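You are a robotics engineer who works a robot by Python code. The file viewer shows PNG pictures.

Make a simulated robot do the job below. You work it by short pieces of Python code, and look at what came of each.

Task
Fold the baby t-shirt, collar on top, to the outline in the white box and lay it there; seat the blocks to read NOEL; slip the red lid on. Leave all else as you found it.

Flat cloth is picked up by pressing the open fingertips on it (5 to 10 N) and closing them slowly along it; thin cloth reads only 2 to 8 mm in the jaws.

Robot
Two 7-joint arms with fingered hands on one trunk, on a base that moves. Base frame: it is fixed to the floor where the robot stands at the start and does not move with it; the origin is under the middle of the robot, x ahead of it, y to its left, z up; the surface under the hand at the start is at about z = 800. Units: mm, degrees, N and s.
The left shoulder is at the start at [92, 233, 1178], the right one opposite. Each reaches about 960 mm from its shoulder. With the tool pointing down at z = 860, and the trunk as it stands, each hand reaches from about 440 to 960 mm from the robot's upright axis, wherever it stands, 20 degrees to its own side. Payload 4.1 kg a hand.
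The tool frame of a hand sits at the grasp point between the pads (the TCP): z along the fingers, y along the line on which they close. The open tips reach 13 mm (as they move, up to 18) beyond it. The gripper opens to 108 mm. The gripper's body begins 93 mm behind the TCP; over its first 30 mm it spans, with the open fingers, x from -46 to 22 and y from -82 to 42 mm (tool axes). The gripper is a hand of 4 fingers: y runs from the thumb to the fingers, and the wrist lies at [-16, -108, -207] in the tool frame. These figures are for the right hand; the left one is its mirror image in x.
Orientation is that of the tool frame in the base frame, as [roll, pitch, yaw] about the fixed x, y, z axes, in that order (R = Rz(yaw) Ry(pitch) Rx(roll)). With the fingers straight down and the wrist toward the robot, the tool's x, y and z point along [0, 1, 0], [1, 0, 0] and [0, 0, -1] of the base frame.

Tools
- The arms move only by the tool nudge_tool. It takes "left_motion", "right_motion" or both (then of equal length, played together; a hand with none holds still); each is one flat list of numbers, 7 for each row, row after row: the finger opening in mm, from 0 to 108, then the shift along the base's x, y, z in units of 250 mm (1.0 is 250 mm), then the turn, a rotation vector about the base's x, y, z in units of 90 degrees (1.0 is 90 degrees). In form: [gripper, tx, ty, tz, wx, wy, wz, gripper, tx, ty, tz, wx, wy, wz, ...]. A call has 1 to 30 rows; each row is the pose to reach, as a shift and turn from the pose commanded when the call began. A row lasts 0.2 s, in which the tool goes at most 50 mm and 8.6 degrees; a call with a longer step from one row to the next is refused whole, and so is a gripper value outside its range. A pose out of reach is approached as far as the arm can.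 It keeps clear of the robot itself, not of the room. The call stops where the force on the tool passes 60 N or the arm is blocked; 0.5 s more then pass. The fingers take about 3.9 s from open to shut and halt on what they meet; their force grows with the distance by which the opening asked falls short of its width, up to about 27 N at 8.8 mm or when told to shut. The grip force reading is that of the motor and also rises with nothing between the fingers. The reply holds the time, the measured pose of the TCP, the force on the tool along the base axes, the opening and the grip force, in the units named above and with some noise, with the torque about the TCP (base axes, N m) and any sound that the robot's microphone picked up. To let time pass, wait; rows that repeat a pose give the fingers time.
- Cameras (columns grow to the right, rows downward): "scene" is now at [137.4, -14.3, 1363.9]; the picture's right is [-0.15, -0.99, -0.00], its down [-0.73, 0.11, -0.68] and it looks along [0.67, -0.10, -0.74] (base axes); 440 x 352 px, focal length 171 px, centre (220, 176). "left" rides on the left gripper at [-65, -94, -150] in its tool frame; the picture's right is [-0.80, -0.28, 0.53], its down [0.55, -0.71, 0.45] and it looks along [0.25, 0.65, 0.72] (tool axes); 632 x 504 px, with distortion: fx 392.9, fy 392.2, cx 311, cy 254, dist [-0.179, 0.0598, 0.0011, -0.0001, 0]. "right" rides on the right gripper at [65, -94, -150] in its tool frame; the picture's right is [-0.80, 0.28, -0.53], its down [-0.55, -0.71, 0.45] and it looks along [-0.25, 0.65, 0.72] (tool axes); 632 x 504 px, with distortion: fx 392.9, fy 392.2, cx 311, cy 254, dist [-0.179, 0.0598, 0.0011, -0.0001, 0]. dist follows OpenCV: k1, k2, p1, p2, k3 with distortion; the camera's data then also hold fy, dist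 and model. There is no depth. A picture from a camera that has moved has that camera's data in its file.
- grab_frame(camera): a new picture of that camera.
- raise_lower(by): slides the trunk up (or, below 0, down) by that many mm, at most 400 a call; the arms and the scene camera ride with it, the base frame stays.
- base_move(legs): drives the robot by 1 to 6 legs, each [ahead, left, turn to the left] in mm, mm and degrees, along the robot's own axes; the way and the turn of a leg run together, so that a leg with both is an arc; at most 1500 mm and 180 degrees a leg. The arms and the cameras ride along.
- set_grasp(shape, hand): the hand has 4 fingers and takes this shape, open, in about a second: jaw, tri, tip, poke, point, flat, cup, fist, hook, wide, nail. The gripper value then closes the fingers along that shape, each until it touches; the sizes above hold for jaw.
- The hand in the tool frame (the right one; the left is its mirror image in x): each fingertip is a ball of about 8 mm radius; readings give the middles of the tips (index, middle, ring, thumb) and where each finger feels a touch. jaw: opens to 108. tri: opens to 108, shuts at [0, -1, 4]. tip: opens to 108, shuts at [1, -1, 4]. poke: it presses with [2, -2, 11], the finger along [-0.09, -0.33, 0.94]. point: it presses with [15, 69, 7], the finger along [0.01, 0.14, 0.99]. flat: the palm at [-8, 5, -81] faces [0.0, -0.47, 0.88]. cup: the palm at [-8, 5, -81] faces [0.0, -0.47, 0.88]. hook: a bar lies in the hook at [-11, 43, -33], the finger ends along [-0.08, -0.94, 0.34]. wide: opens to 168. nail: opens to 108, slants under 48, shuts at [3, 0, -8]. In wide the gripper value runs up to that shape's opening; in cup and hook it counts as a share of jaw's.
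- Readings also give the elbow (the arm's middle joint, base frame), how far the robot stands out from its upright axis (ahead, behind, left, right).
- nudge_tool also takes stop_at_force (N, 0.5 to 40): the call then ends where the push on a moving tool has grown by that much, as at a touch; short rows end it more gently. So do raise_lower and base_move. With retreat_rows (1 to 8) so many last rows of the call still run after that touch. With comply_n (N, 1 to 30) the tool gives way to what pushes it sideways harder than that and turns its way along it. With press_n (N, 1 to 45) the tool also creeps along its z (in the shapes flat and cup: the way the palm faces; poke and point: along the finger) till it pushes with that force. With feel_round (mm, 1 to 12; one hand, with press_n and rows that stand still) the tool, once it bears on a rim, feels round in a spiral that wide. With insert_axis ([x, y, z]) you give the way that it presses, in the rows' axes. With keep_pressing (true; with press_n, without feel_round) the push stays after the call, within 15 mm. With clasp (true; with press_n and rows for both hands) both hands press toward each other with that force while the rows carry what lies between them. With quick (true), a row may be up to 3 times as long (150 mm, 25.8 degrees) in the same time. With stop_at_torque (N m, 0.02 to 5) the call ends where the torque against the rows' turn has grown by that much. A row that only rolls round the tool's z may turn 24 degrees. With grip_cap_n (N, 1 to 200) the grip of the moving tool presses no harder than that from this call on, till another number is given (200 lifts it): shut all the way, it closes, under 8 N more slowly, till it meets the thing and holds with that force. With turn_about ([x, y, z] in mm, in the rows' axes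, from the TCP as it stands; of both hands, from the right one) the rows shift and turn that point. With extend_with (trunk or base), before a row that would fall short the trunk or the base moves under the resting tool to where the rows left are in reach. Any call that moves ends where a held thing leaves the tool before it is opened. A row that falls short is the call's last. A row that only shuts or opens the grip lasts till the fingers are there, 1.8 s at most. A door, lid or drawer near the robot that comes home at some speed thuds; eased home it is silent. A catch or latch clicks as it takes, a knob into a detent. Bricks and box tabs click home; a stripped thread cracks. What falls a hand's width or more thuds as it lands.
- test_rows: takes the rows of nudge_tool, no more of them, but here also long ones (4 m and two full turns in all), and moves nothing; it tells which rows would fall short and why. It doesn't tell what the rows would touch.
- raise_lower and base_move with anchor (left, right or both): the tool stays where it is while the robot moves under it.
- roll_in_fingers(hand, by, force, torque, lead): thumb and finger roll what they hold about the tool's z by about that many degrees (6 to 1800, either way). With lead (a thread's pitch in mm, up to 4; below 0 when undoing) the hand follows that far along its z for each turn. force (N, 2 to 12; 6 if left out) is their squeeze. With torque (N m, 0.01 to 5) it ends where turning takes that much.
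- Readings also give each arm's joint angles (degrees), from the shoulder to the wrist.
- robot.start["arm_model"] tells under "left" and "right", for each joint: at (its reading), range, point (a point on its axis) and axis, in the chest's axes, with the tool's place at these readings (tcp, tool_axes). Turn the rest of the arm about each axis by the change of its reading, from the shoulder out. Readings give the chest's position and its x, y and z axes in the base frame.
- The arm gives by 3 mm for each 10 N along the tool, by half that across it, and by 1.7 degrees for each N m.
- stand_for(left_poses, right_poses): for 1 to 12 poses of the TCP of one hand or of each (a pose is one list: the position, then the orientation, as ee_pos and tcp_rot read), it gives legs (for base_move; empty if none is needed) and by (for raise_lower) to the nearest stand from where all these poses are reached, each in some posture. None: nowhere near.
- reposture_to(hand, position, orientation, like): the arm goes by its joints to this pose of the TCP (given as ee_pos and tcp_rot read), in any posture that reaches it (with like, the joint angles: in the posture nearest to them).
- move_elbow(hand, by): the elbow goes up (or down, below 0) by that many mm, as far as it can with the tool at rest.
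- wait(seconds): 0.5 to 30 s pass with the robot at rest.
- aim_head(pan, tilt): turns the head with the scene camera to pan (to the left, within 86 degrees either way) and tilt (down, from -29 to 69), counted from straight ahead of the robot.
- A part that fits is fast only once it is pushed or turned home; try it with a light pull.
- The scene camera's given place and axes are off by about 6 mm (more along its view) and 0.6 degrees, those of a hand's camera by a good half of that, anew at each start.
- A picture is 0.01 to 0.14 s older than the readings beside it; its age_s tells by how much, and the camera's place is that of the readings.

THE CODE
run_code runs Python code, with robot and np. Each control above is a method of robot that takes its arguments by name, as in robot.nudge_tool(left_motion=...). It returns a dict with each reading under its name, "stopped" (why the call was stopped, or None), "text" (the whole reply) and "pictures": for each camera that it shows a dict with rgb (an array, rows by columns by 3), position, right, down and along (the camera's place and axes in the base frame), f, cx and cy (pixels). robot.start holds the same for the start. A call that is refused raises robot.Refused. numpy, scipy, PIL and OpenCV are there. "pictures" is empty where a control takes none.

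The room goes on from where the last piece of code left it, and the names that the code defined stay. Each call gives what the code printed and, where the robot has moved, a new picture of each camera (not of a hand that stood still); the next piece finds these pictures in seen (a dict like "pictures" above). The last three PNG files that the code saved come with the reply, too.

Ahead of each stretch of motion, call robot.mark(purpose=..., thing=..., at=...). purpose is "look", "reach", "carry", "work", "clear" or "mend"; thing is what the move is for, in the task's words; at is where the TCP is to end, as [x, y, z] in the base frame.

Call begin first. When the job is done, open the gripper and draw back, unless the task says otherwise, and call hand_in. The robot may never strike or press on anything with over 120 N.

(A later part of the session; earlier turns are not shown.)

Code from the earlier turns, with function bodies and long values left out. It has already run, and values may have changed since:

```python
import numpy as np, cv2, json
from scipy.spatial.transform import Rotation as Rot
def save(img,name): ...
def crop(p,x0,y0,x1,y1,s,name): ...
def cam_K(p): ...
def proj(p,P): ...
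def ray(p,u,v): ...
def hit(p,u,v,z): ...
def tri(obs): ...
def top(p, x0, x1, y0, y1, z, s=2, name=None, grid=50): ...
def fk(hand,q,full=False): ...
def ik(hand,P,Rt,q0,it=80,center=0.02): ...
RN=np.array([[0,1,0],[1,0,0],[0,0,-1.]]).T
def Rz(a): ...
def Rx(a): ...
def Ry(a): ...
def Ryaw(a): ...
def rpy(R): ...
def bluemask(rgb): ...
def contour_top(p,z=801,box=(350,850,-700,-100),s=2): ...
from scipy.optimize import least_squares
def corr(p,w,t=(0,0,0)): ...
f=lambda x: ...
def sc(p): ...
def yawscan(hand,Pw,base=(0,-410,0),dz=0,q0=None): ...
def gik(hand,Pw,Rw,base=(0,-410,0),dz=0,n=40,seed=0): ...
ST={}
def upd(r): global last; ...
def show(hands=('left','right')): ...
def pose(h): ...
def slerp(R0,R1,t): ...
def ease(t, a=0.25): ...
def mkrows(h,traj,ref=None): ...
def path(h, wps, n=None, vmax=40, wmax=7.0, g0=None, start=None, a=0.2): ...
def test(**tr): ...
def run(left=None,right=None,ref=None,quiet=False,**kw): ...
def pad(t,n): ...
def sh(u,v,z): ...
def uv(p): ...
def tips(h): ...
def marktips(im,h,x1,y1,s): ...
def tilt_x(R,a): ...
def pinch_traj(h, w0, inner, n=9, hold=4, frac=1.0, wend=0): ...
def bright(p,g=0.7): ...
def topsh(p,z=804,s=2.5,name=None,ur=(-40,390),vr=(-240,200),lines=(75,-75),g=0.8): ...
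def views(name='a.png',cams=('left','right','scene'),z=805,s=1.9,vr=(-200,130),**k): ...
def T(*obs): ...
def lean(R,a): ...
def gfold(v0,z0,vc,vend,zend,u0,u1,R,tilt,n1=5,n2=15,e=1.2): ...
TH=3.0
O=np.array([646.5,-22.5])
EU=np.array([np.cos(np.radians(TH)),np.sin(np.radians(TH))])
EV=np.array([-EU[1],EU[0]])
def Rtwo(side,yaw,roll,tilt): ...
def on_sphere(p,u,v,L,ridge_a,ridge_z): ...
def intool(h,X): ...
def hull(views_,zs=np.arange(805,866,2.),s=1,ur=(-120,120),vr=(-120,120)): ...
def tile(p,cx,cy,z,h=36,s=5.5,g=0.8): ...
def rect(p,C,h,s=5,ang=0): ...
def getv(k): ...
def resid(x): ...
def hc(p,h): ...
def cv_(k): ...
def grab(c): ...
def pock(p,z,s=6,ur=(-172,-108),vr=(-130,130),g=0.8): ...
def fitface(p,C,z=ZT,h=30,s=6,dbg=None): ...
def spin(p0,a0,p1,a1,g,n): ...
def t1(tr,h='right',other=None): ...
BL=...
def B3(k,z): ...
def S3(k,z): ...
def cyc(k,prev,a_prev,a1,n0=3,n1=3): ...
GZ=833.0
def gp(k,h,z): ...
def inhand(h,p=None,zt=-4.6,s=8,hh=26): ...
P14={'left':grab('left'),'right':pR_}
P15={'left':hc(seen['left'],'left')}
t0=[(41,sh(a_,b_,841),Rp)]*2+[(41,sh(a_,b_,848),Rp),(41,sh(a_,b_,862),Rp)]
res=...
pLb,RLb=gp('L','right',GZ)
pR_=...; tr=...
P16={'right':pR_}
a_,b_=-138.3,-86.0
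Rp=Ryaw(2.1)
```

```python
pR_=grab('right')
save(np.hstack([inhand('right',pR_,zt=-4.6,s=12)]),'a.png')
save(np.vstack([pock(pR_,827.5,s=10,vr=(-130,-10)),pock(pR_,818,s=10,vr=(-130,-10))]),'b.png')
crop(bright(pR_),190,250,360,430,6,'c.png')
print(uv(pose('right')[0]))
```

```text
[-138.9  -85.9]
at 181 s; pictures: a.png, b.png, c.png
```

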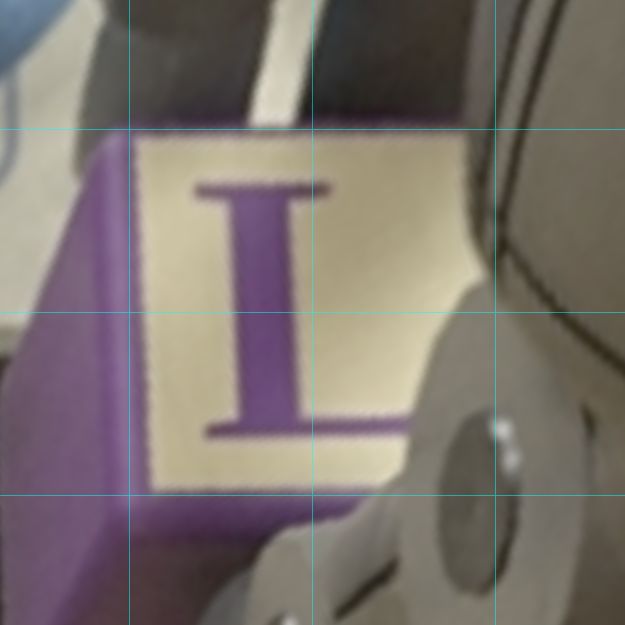

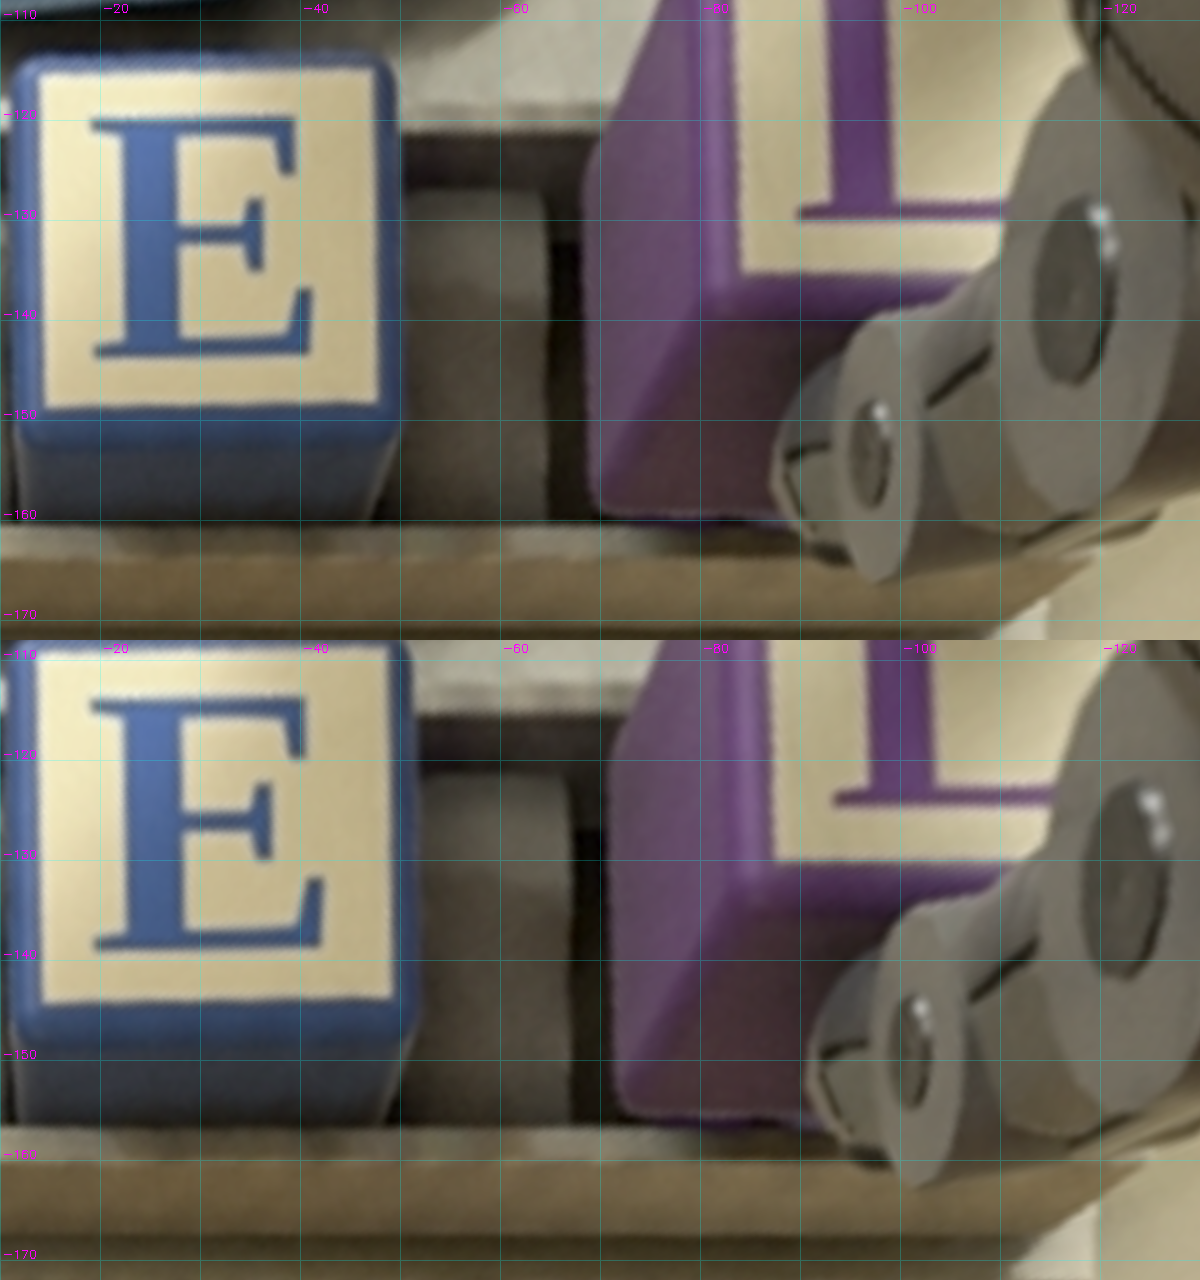

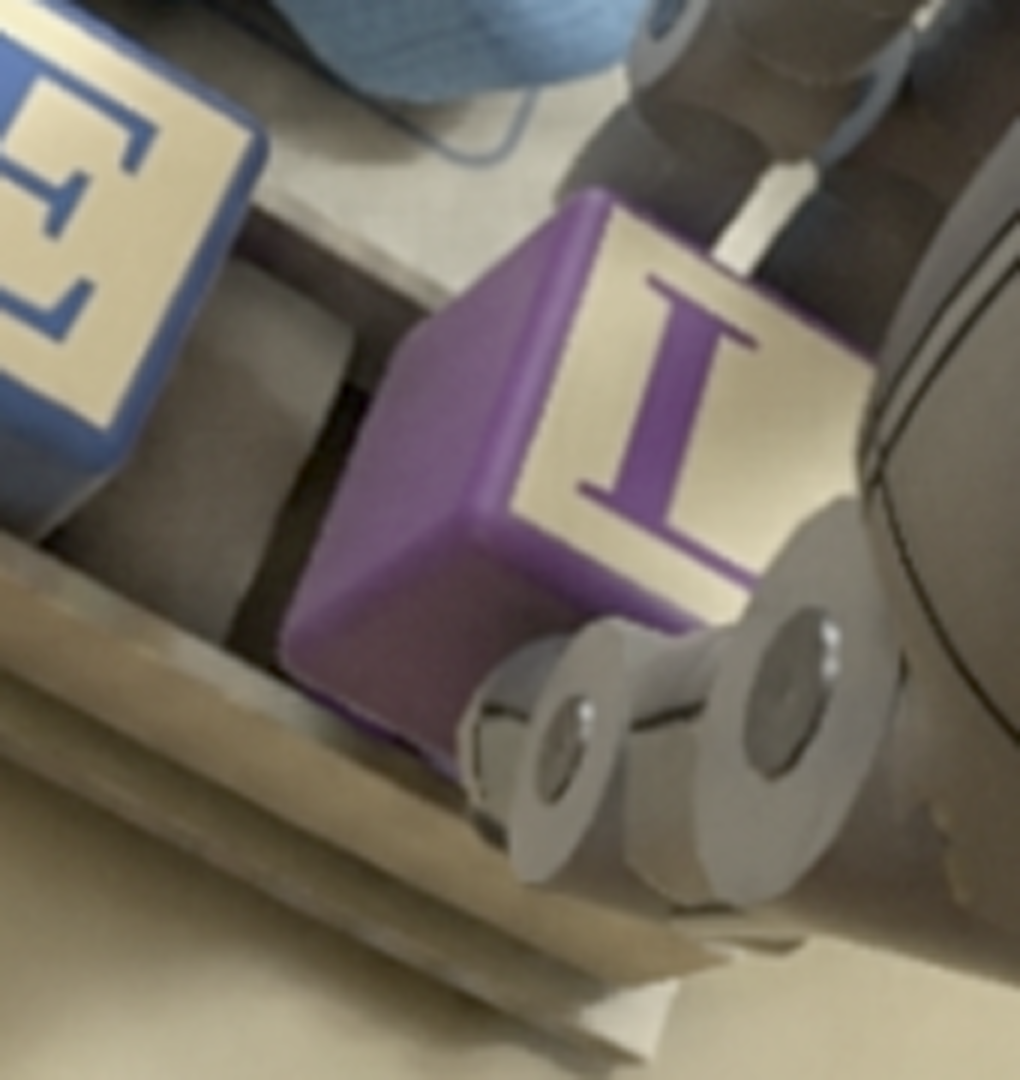

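```python
robot.mark(purpose="mend",thing="block L",at=list(sh(-138,-86,841)))
Rp2=Rz(TH)@Ry(-3.3)@Rz(-0.7)@RN; a_,b_=-138.2,-85.8
run(right=[(0,sh(-138.6,b_,859),slerp(Rp,Rp2,0.5)),(0,sh(a_,b_,860),Rp2)]+[(0,sh(a_,b_,z),Rp2) for z in (858,855,851,847,844,842)],stop_at_force=5)
crop(bright(grab('right')),190,250,360,430,6,'c.png')
```

```text
t 182.7 stopped stopped in row 6 (right hand): the force on the tool changed by as much as was asked; the commanded pose now lies on the row's line, as far along as the tool got base [-2.0, 5.9, -0.2] chest z 1232.4
  right [ 513.6 -115.7  856.1] [176.5  -0.2  92.4] F [-1.1 -1.   0. ] w 28.1 gf 9.2 q [ 17.  27. -47. 129.  -2. -94.  54.]
   ['right_touch: [[8.5, 16.8, 5.3], [-10.4, 16.3, 4.5], -, [-2.6, -18.8, 4.0]]', "right joints allow a turn about the tool's z of: [50.0, -320.0]", "stopped in row 6 (right hand): the force on the tool changed by as much as was asked; the commanded pose now lies on the row's line, as far along as the tool got"]
at 183 s; pictures: scene, right, c.png
```

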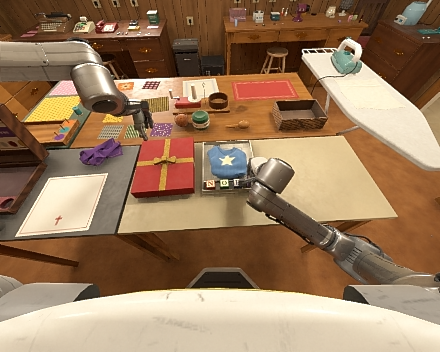

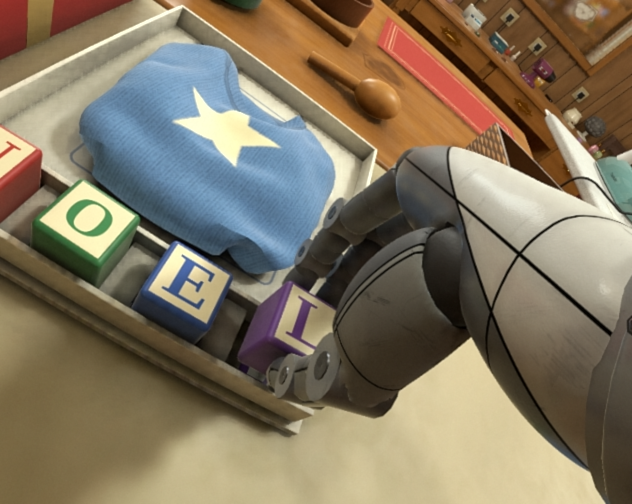

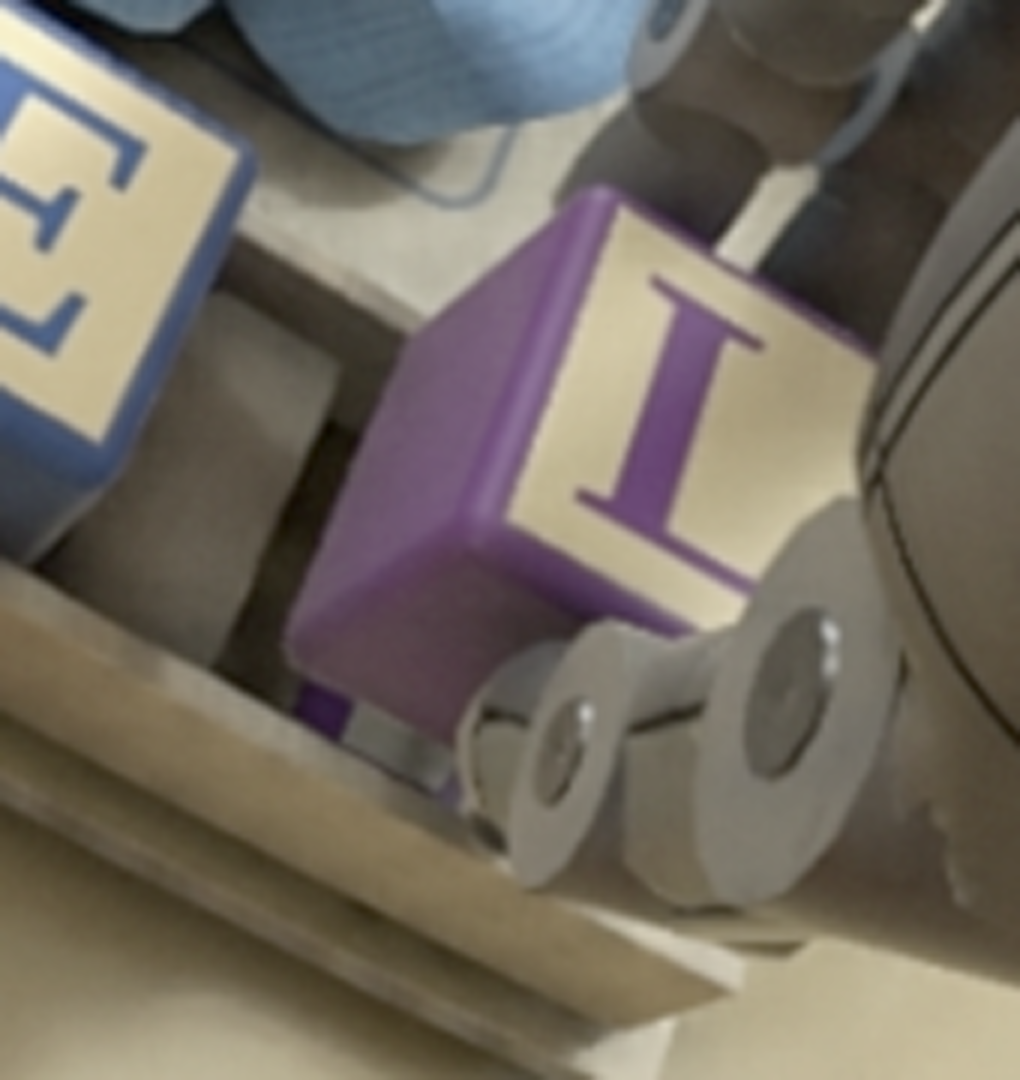

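```python
pR2=grab('right')
save(np.vstack([pock(pR2,827.5,s=10,vr=(-130,-10)),np.hstack([inhand('right',pR2,zt=-4.6,s=11.5),inhand('right',pR_,zt=-4.6,s=11.5),np.zeros((599,2,3),np.uint8)])]),'b.png')
print(uv(pose('right')[0]))
# edge based fit of the cube
def cube_lines(x,hw=17.5):
    R=Rz(TH)@Rot.from_rotvec(np.radians(x[3:6])).as_matrix(); c=sh(x[0],x[1],x[2]); f=15.25
    P=lambda a,b,z:c+R@np.array([a,b,z])
    return P,f
def fitcube(p,pts,x0):
    def res(x):
        P,f=cube_lines(x); r=[]
        for (a,b,z),q in pts: r+=list(proj(p,P(a,b,z))-np.array(q))
        return np.r_[r,(x[3:6])/6]
    s=least_squares(res,x0); return s.x,s.fun
cv6=lambda u,v:(190+u/6-0.42,250+v/6-0.42)
e=16.5
for p,pts in [(pR_,[((15.25,15.25,17.5),cv6(613,207)),((-15.25,15.25,17.5),cv6(511,503)),((-e,e,-e),cv6(283,655)),((e,e,-e),cv6(400,347)),((e,e,e),cv6(592,190))]),
              (pR2,[((15.25,15.25,17.5),cv6(619,207)),((-15.25,15.25,17.5),cv6(507,517)),((-e,e,-e),cv6(288,650)),((e,e,-e),cv6(412,340)),((e,e,e),cv6(597,188))])]:
    x,f=fitcube(p,pts,np.array([-140,-86,845,0,0,0.])); P,_=cube_lines(x); print(x,f.round(1),'bottom',[np.r_[uv(P(a,b,-17.5)),P(a,b,-17.5)[2]] for a,b in((17.5,17.5),(-17.5,17.5))])
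```

```text
[-137.6  -86.1]
[-141.2  -85.8  844.9    1.8    5.6    0.5] [-0.5 -0.5 -0.   0.4  0.  -0.4  0.   0.4  0.5  0.1  0.3  0.9  0.1] bottom [array([-125.6,  -67.6,  826.4]), array([-160.4,  -68. ,  829.8])]
[-139.7  -86.1  845.7    1.3   -0.7    1.1] [-0.6 -0.4 -0.   0.   0.   0.  -0.   0.   0.6  0.4  0.2 -0.1  0.2] bottom [array([-122.3,  -67.9,  828.8]), array([-157.3,  -68.5,  828.4])]
at 183 s; pictures: b.png
```

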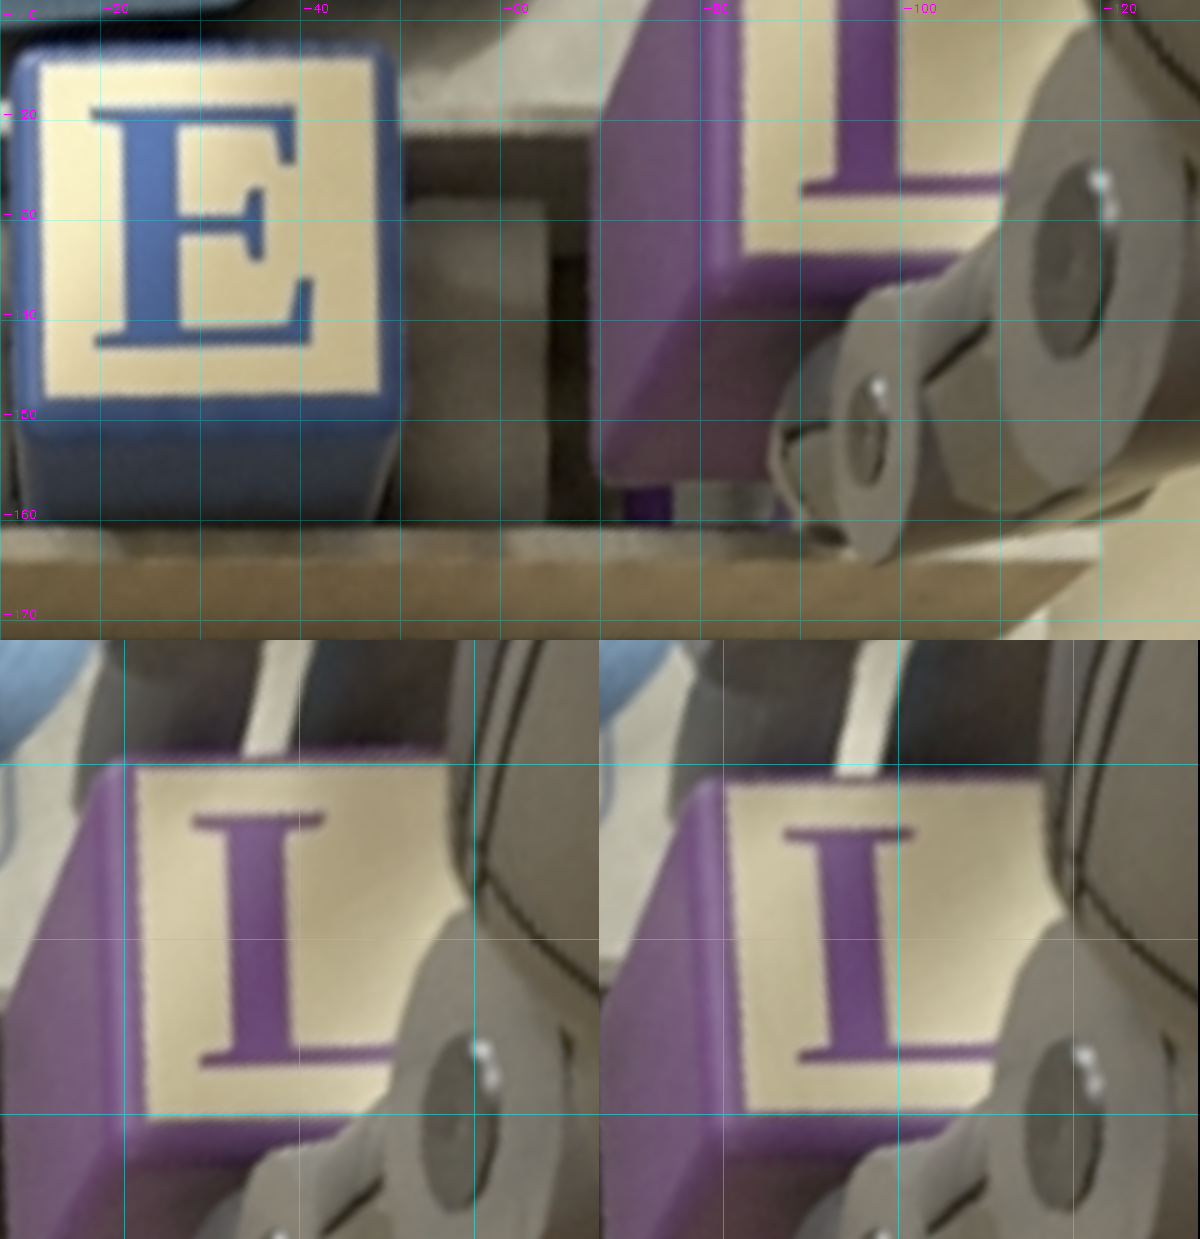

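```python
Rp3=Rz(TH)@Ry(-3.0)@Rz(-1.6)@RN; a_,b_=-139.1,-86.2
run(right=[(0,sh(-138.3,b_,858),slerp(Rp2,Rp3,0.5)),(0,sh(a_,b_,858),Rp3),(0,sh(a_,b_,857),Rp3)]+[(0,sh(a_,b_,z),Rp3) for z in (855,852,848,844.5,842)],stop_at_force=5)
crop(bright(grab('right')),190,250,360,430,6,'c.png')
```

```text
t 184.7 stopped None base [-2.0, 5.9, -0.2] chest z 1232.5
  right [ 512.  -115.3  842.3] [177.1  -0.2  91.6] F [ 0.7  1.2 -0.5] w 28.1 gf 9.7 q [ 16.  26. -47. 127.  -3. -93.  55.]
   ['right_touch: [[9.4, 16.7, 5.1], [-10.8, 17.4, 4.0], -, [-1.8, -18.8, 3.0]]', "right joints allow a turn about the tool's z of: [60.0, -320.0]"]
at 185 s; pictures: scene, right, c.png
```

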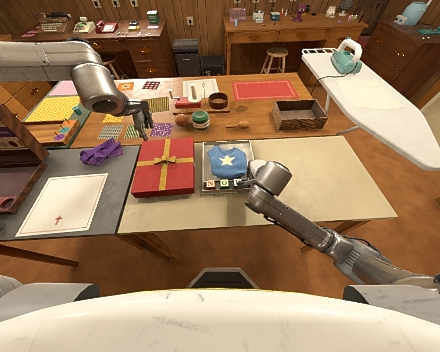

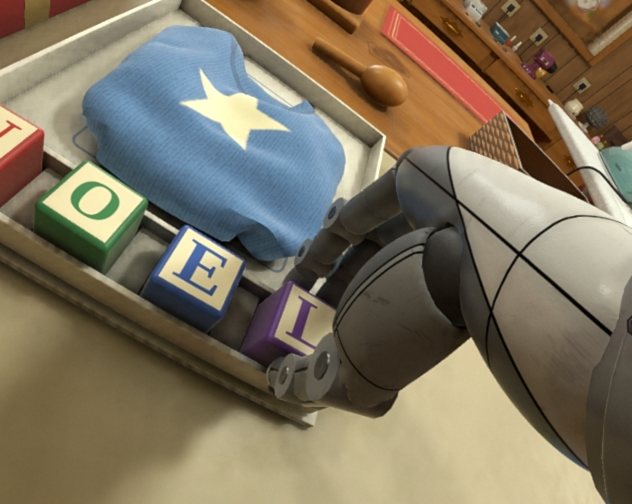

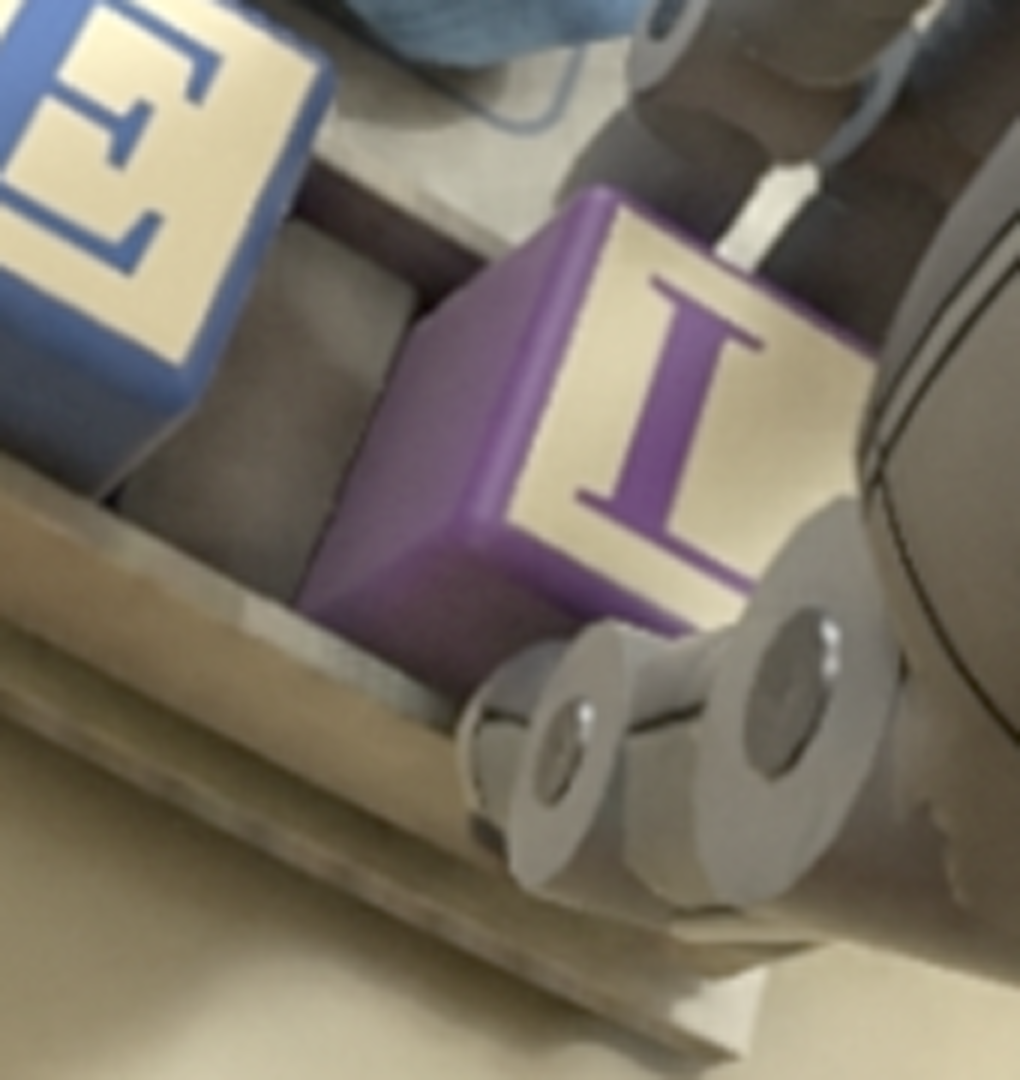

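```python
robot.mark(purpose="clear",thing="block L",at=[620,-275,905])
t0=[(41,sh(a_,b_,842),Rp3)]*2+[(41,sh(a_,b_,849),Rp3),(41,sh(a_,b_,863),Rp3)]
tr=path('right',[(41,sh(a_+4,b_-14,888),Ryaw(8)),(41,(620,-275,905),Ryaw(52))],start=(t0[-1][1],Rp3),g0=41,n=10)
print(t1(t0+tr))
run(right=t0+tr)
pR_=grab('right'); P17={'right':pR_,'left':grab('left'),'scene':grab('scene')}
save(np.vstack([pock(pR_,844),pock(pR_,827.5)]),'a.png')
save(np.hstack([topsh(pR_,828,3,ur=(-180,130),vr=(-130,130)),topsh(P16['right'],828,3,ur=(-180,130),vr=(-130,130))]),'b.png')
```

```text
every row is in reach
t 188.0 stopped None base [-2.1, 5.9, -0.2] chest z 1233.0
  right [ 619.8 -275.4  905.1] [179.9   0.  141.8] F [ 2.3 -0.6  0.3] w 42.8 gf 0.0 q [ 29.  53. -26. 110.  70. -69. -11.]
   ["right joints allow a turn about the tool's z of: [100.0, -180.0]"]
at 188 s; pictures: scene, right, a.png, b.png
```

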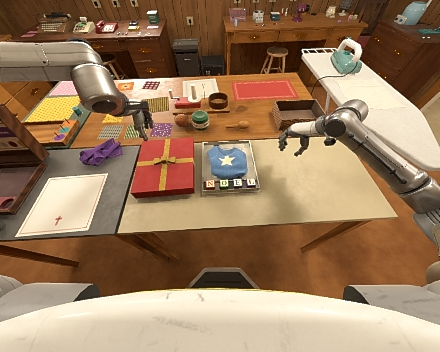

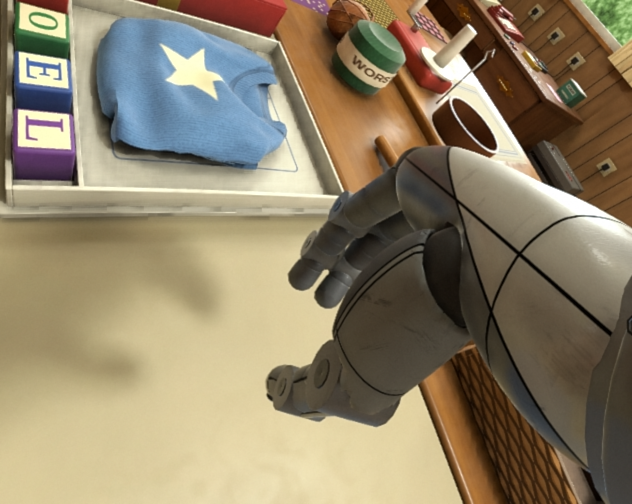

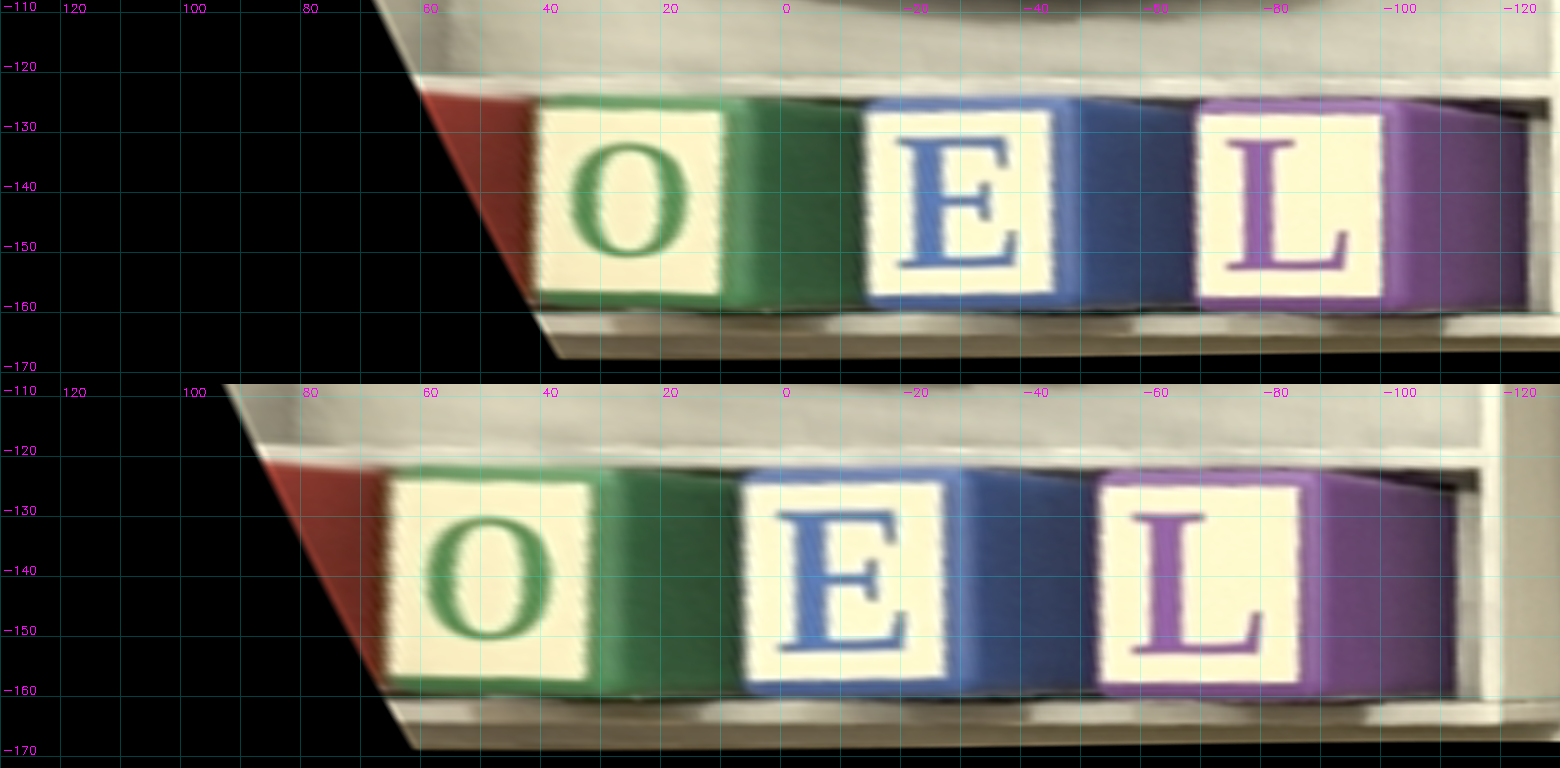

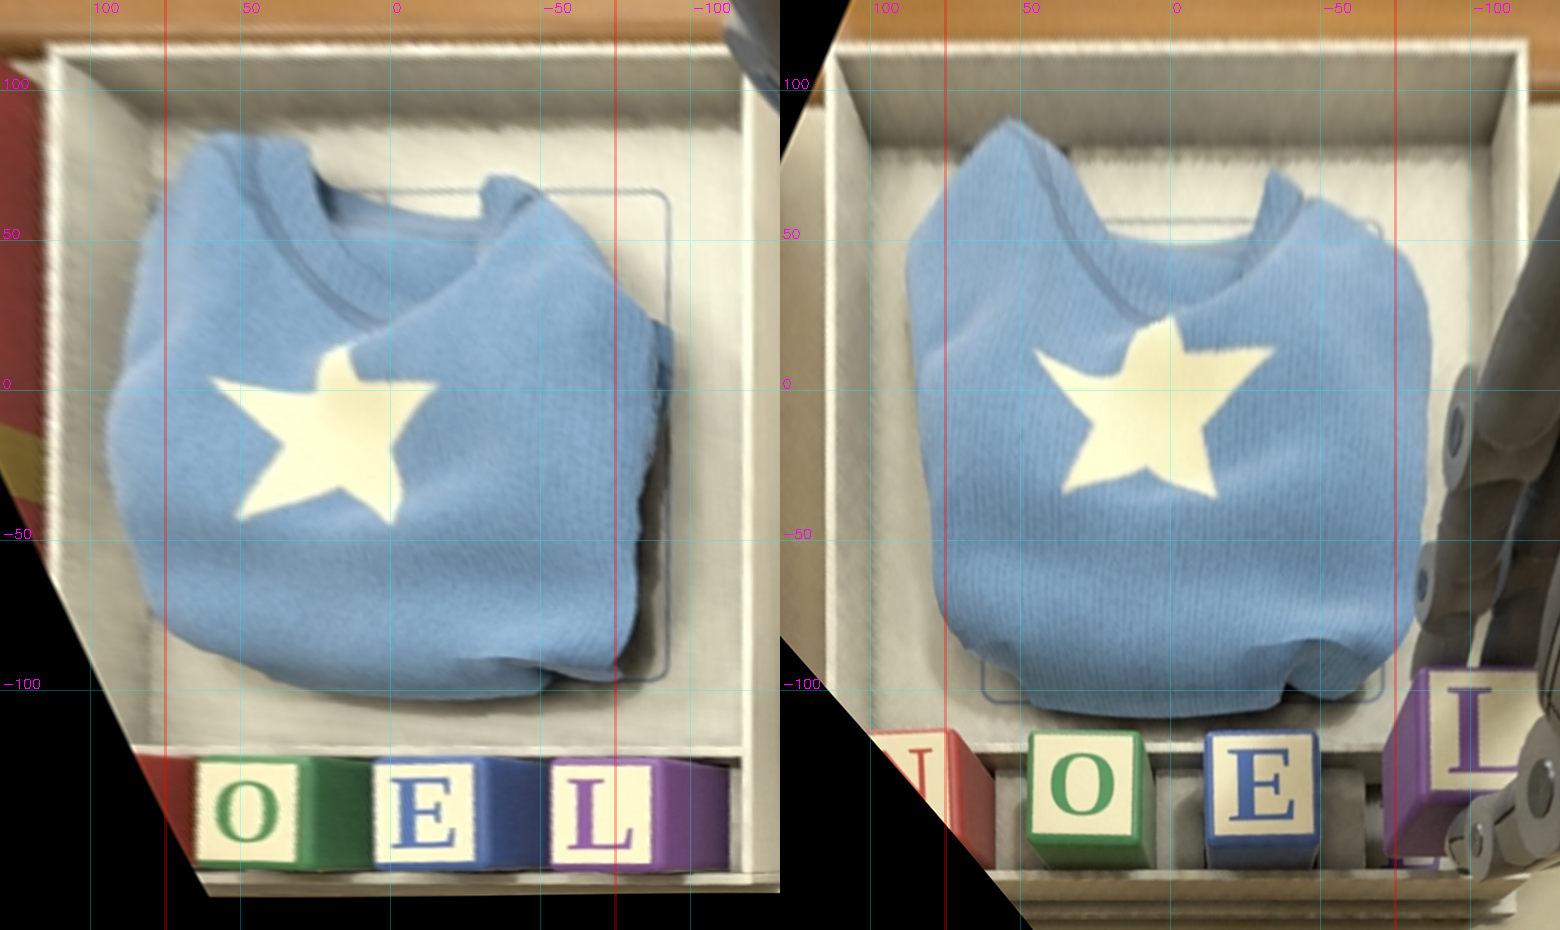

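```python
def hull2(views_,zs=np.arange(809,856,1.5),ur=(-118,116),vr=(-116,111)):
    us=np.arange(ur[1],ur[0],-1.); vs=np.arange(vr[1],vr[0],-1.); U_,V_=np.meshgrid(us,vs,indexing='ij'); XY=O+U_[...,None]*EU+V_[...,None]*EV
    ms=[]
    for p,hand in views_:
        rgb=p['rgb'].astype(int); m=bluemask(p['rgb']); m=cv2.morphologyEx(m,cv2.MORPH_OPEN,np.ones((3,3),np.uint8))
        q=proj(p,sh(-55,20,838)); n,lab=cv2.connectedComponents(m)
        sizes=np.bincount(lab.ravel()); sizes[0]=0; mm=(lab==sizes.argmax()).astype(np.uint8)
        cs,_=cv2.findContours(mm,cv2.RETR_EXTERNAL,cv2.CHAIN_APPROX_NONE); cv2.drawContours(mm,cs,-1,1,-1)
        star=np.array([proj(p,sh(a,b,843)) for a,b in[(-55,38),(0,48),(25,0),(-5,-40),(-55,-22)]]).astype(np.int32); cv2.fillConvexPoly(mm,star,1)
        hp=np.array([[632,180],[430,140],[395,150],[330,205],[283,270],[283,300],[262,380],[270,420],[400,440],[632,504]] )
        if hand=='left': hp=np.c_[622-hp[:,0],hp[:,1]]; hp=np.array([[0,180],[160,140],[215,155],[290,215],[340,290],[350,380],[345,420],[220,445],[0,504]])
        cv2.fillPoly(mm,[hp.astype(np.int32)],1); ms.append(mm)
    out=[]
    for z in zs:
        ok=np.ones(U_.shape,bool)
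        for (p,hand),m in zip(views_,ms):
            q=proj(p,np.concatenate([XY,np.full(U_.shape+(1,),z)],-1)).astype(np.float32)
            ok&=cv2.remap(m,q[...,0],q[...,1],cv2.INTER_NEAREST,borderMode=cv2.BORDER_CONSTANT,borderValue=1)>0
        out.append(ok)
    return np.array(out),zs,us,vs
VV=[(cv_('13left'),'left'),(cv_('13right'),'right'),(P16['right'],'right'),(P17['right'],'right'),(pR2,'right'),(P14['right'],'right'),(P14['left'],'left'),(P15['left'],'left')]
H,zs,us,vs=hull2(VV)
fp=H.any(0); ht=np.where(fp,(H*zs[:,None,None]).max(0),808)
print('a',us[fp.any(1)].min(),us[fp.any(1)].max(),'b',vs[fp.any(0)].min(),vs[fp.any(0)].max())
for a in range(-90,90,15):
    r=fp[np.argmin(abs(us-a))]; print(a,vs[r].max() if r.any() else None,vs[r].min() if r.any() else None,end=' | ')
im=cv2.applyColorMap(np.clip((ht-808)*5,0,255).astype(np.uint8),cv2.COLORMAP_VIRIDIS)[...,::-1]; im=cv2.resize(im,None,fx=4,fy=4,interpolation=cv2.INTER_NEAREST).copy()
cv2.rectangle(im,(int((111-72.3)*4),int((116-87)*4)),(int((111+77.7)*4),int((116+93)*4)),(255,0,0),2)
save(im,'a.png'); crop(bright(P17['right']),70,0,350,210,5,'b.png')
```

```text
a -108.0 92.0 b -89.0 94.0
-90 52.0 -72.0 | -75 74.0 -81.0 | -60 78.0 -83.0 | -45 80.0 -83.0 | -30 79.0 -84.0 | -15 82.0 -85.0 | 0 89.0 -87.0 | 15 86.0 -88.0 | 30 89.0 -83.0 | 45 92.0 -70.0 | 60 94.0 -58.0 | 75 77.0 -42.0 |
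at 188 s; pictures: a.png, b.png
```

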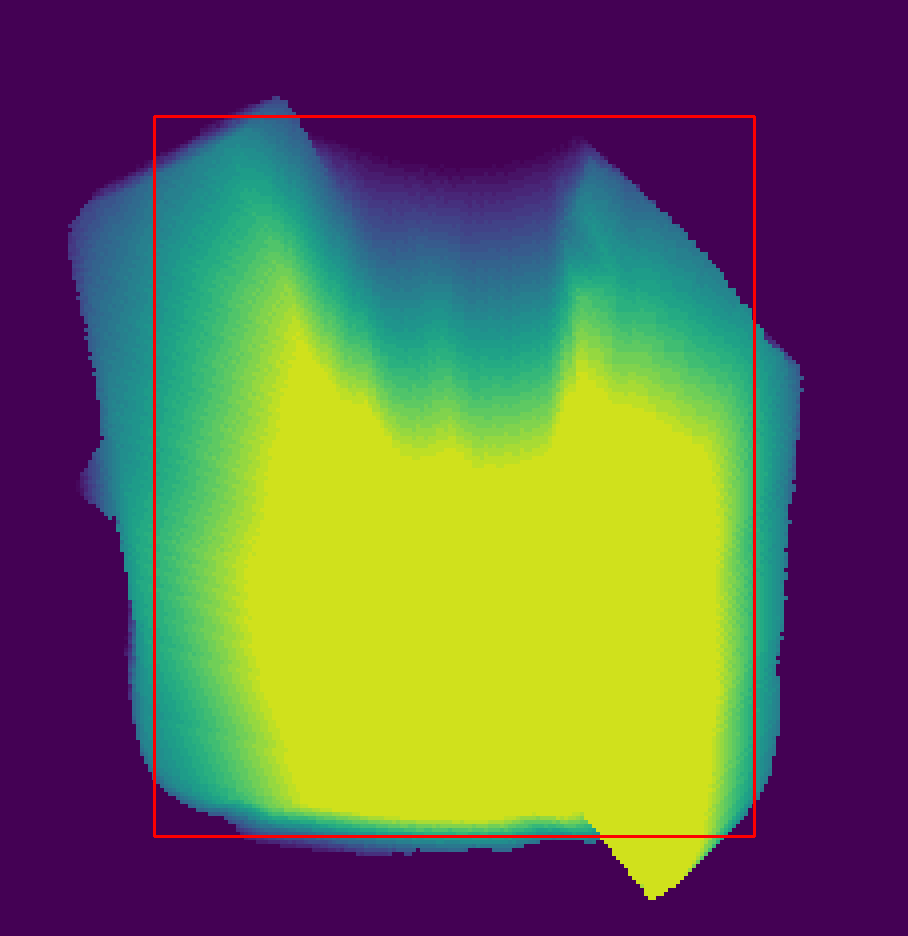

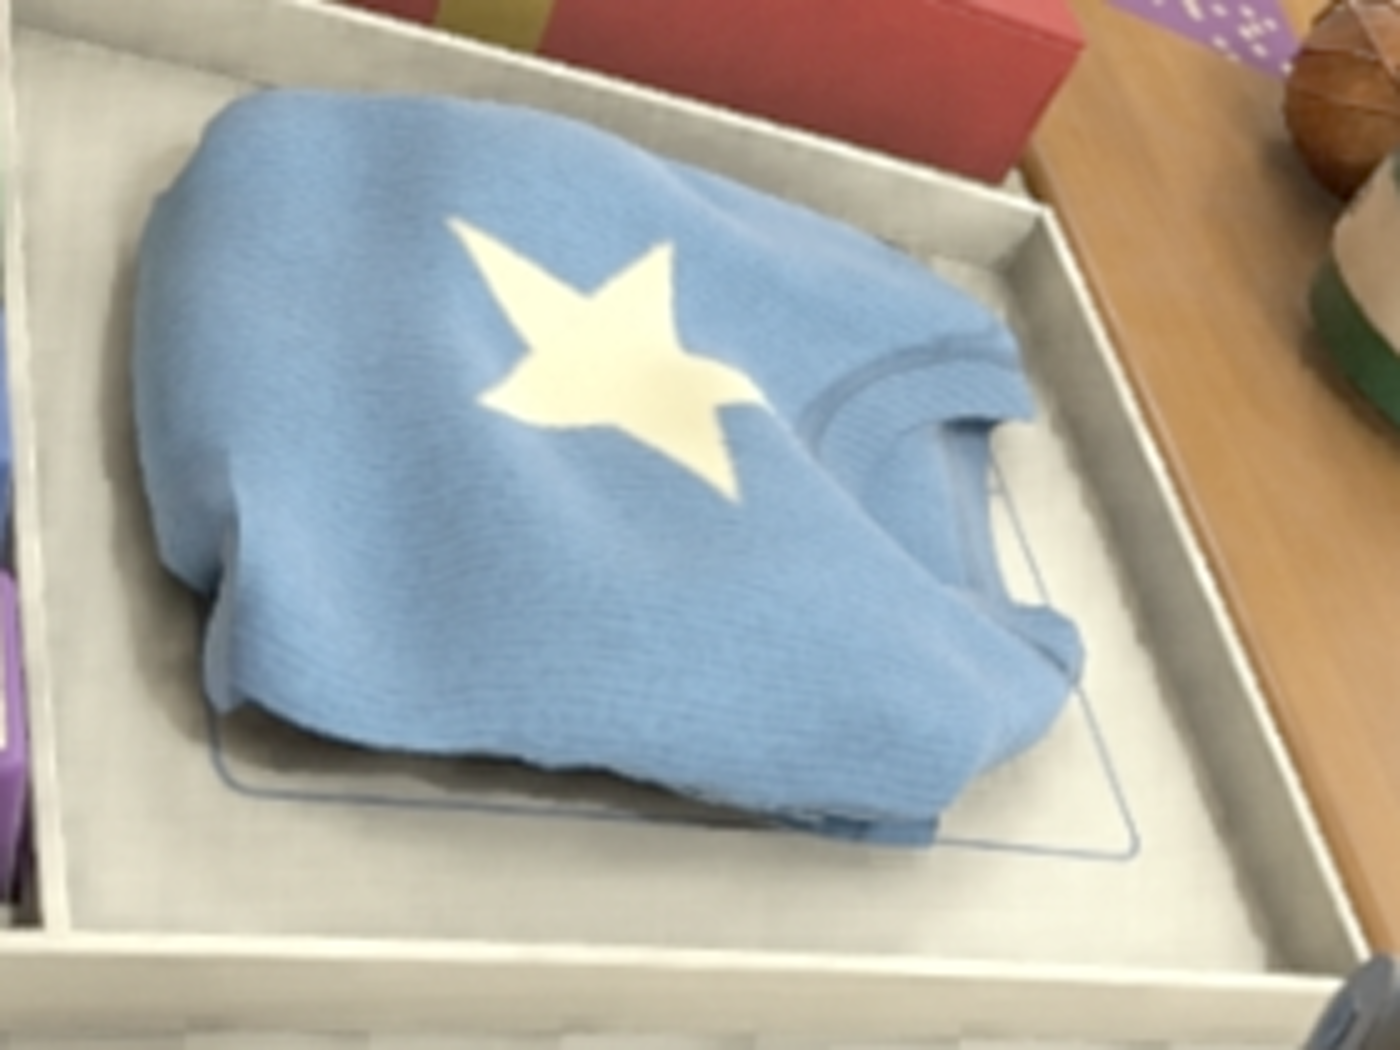

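```python
P18={c:grab(c) for c in ['scene','left','right']}
for c in P18:
    save(P18[c]['rgb'], f'p18_{c}.png') if False else None
from PIL import Image
for c in P18:
    Image.fromarray(P18[c]['rgb']).resize((P18[c]['rgb'].shape[1]*2,P18[c]['rgb'].shape[0]*2),Image.BICUBIC).save(f'p18_{c}.png')
print(pose('left'),pose('right'))
```

```text
(array([ 612. ,  267.3, 1019.9]), array([[-0.1,  1. , -0. ],
       [ 1. ,  0.1,  0. ],
       [ 0. , -0. , -1. ]])) (array([ 619.8, -275.4,  905.1]), array([[-0.8,  0.6,  0. ],
       [ 0.6,  0.8,  0. ],
       [-0. ,  0. , -1. ]]))
at 188 s; pictures: p18_scene.png, p18_left.png, p18_right.png
```

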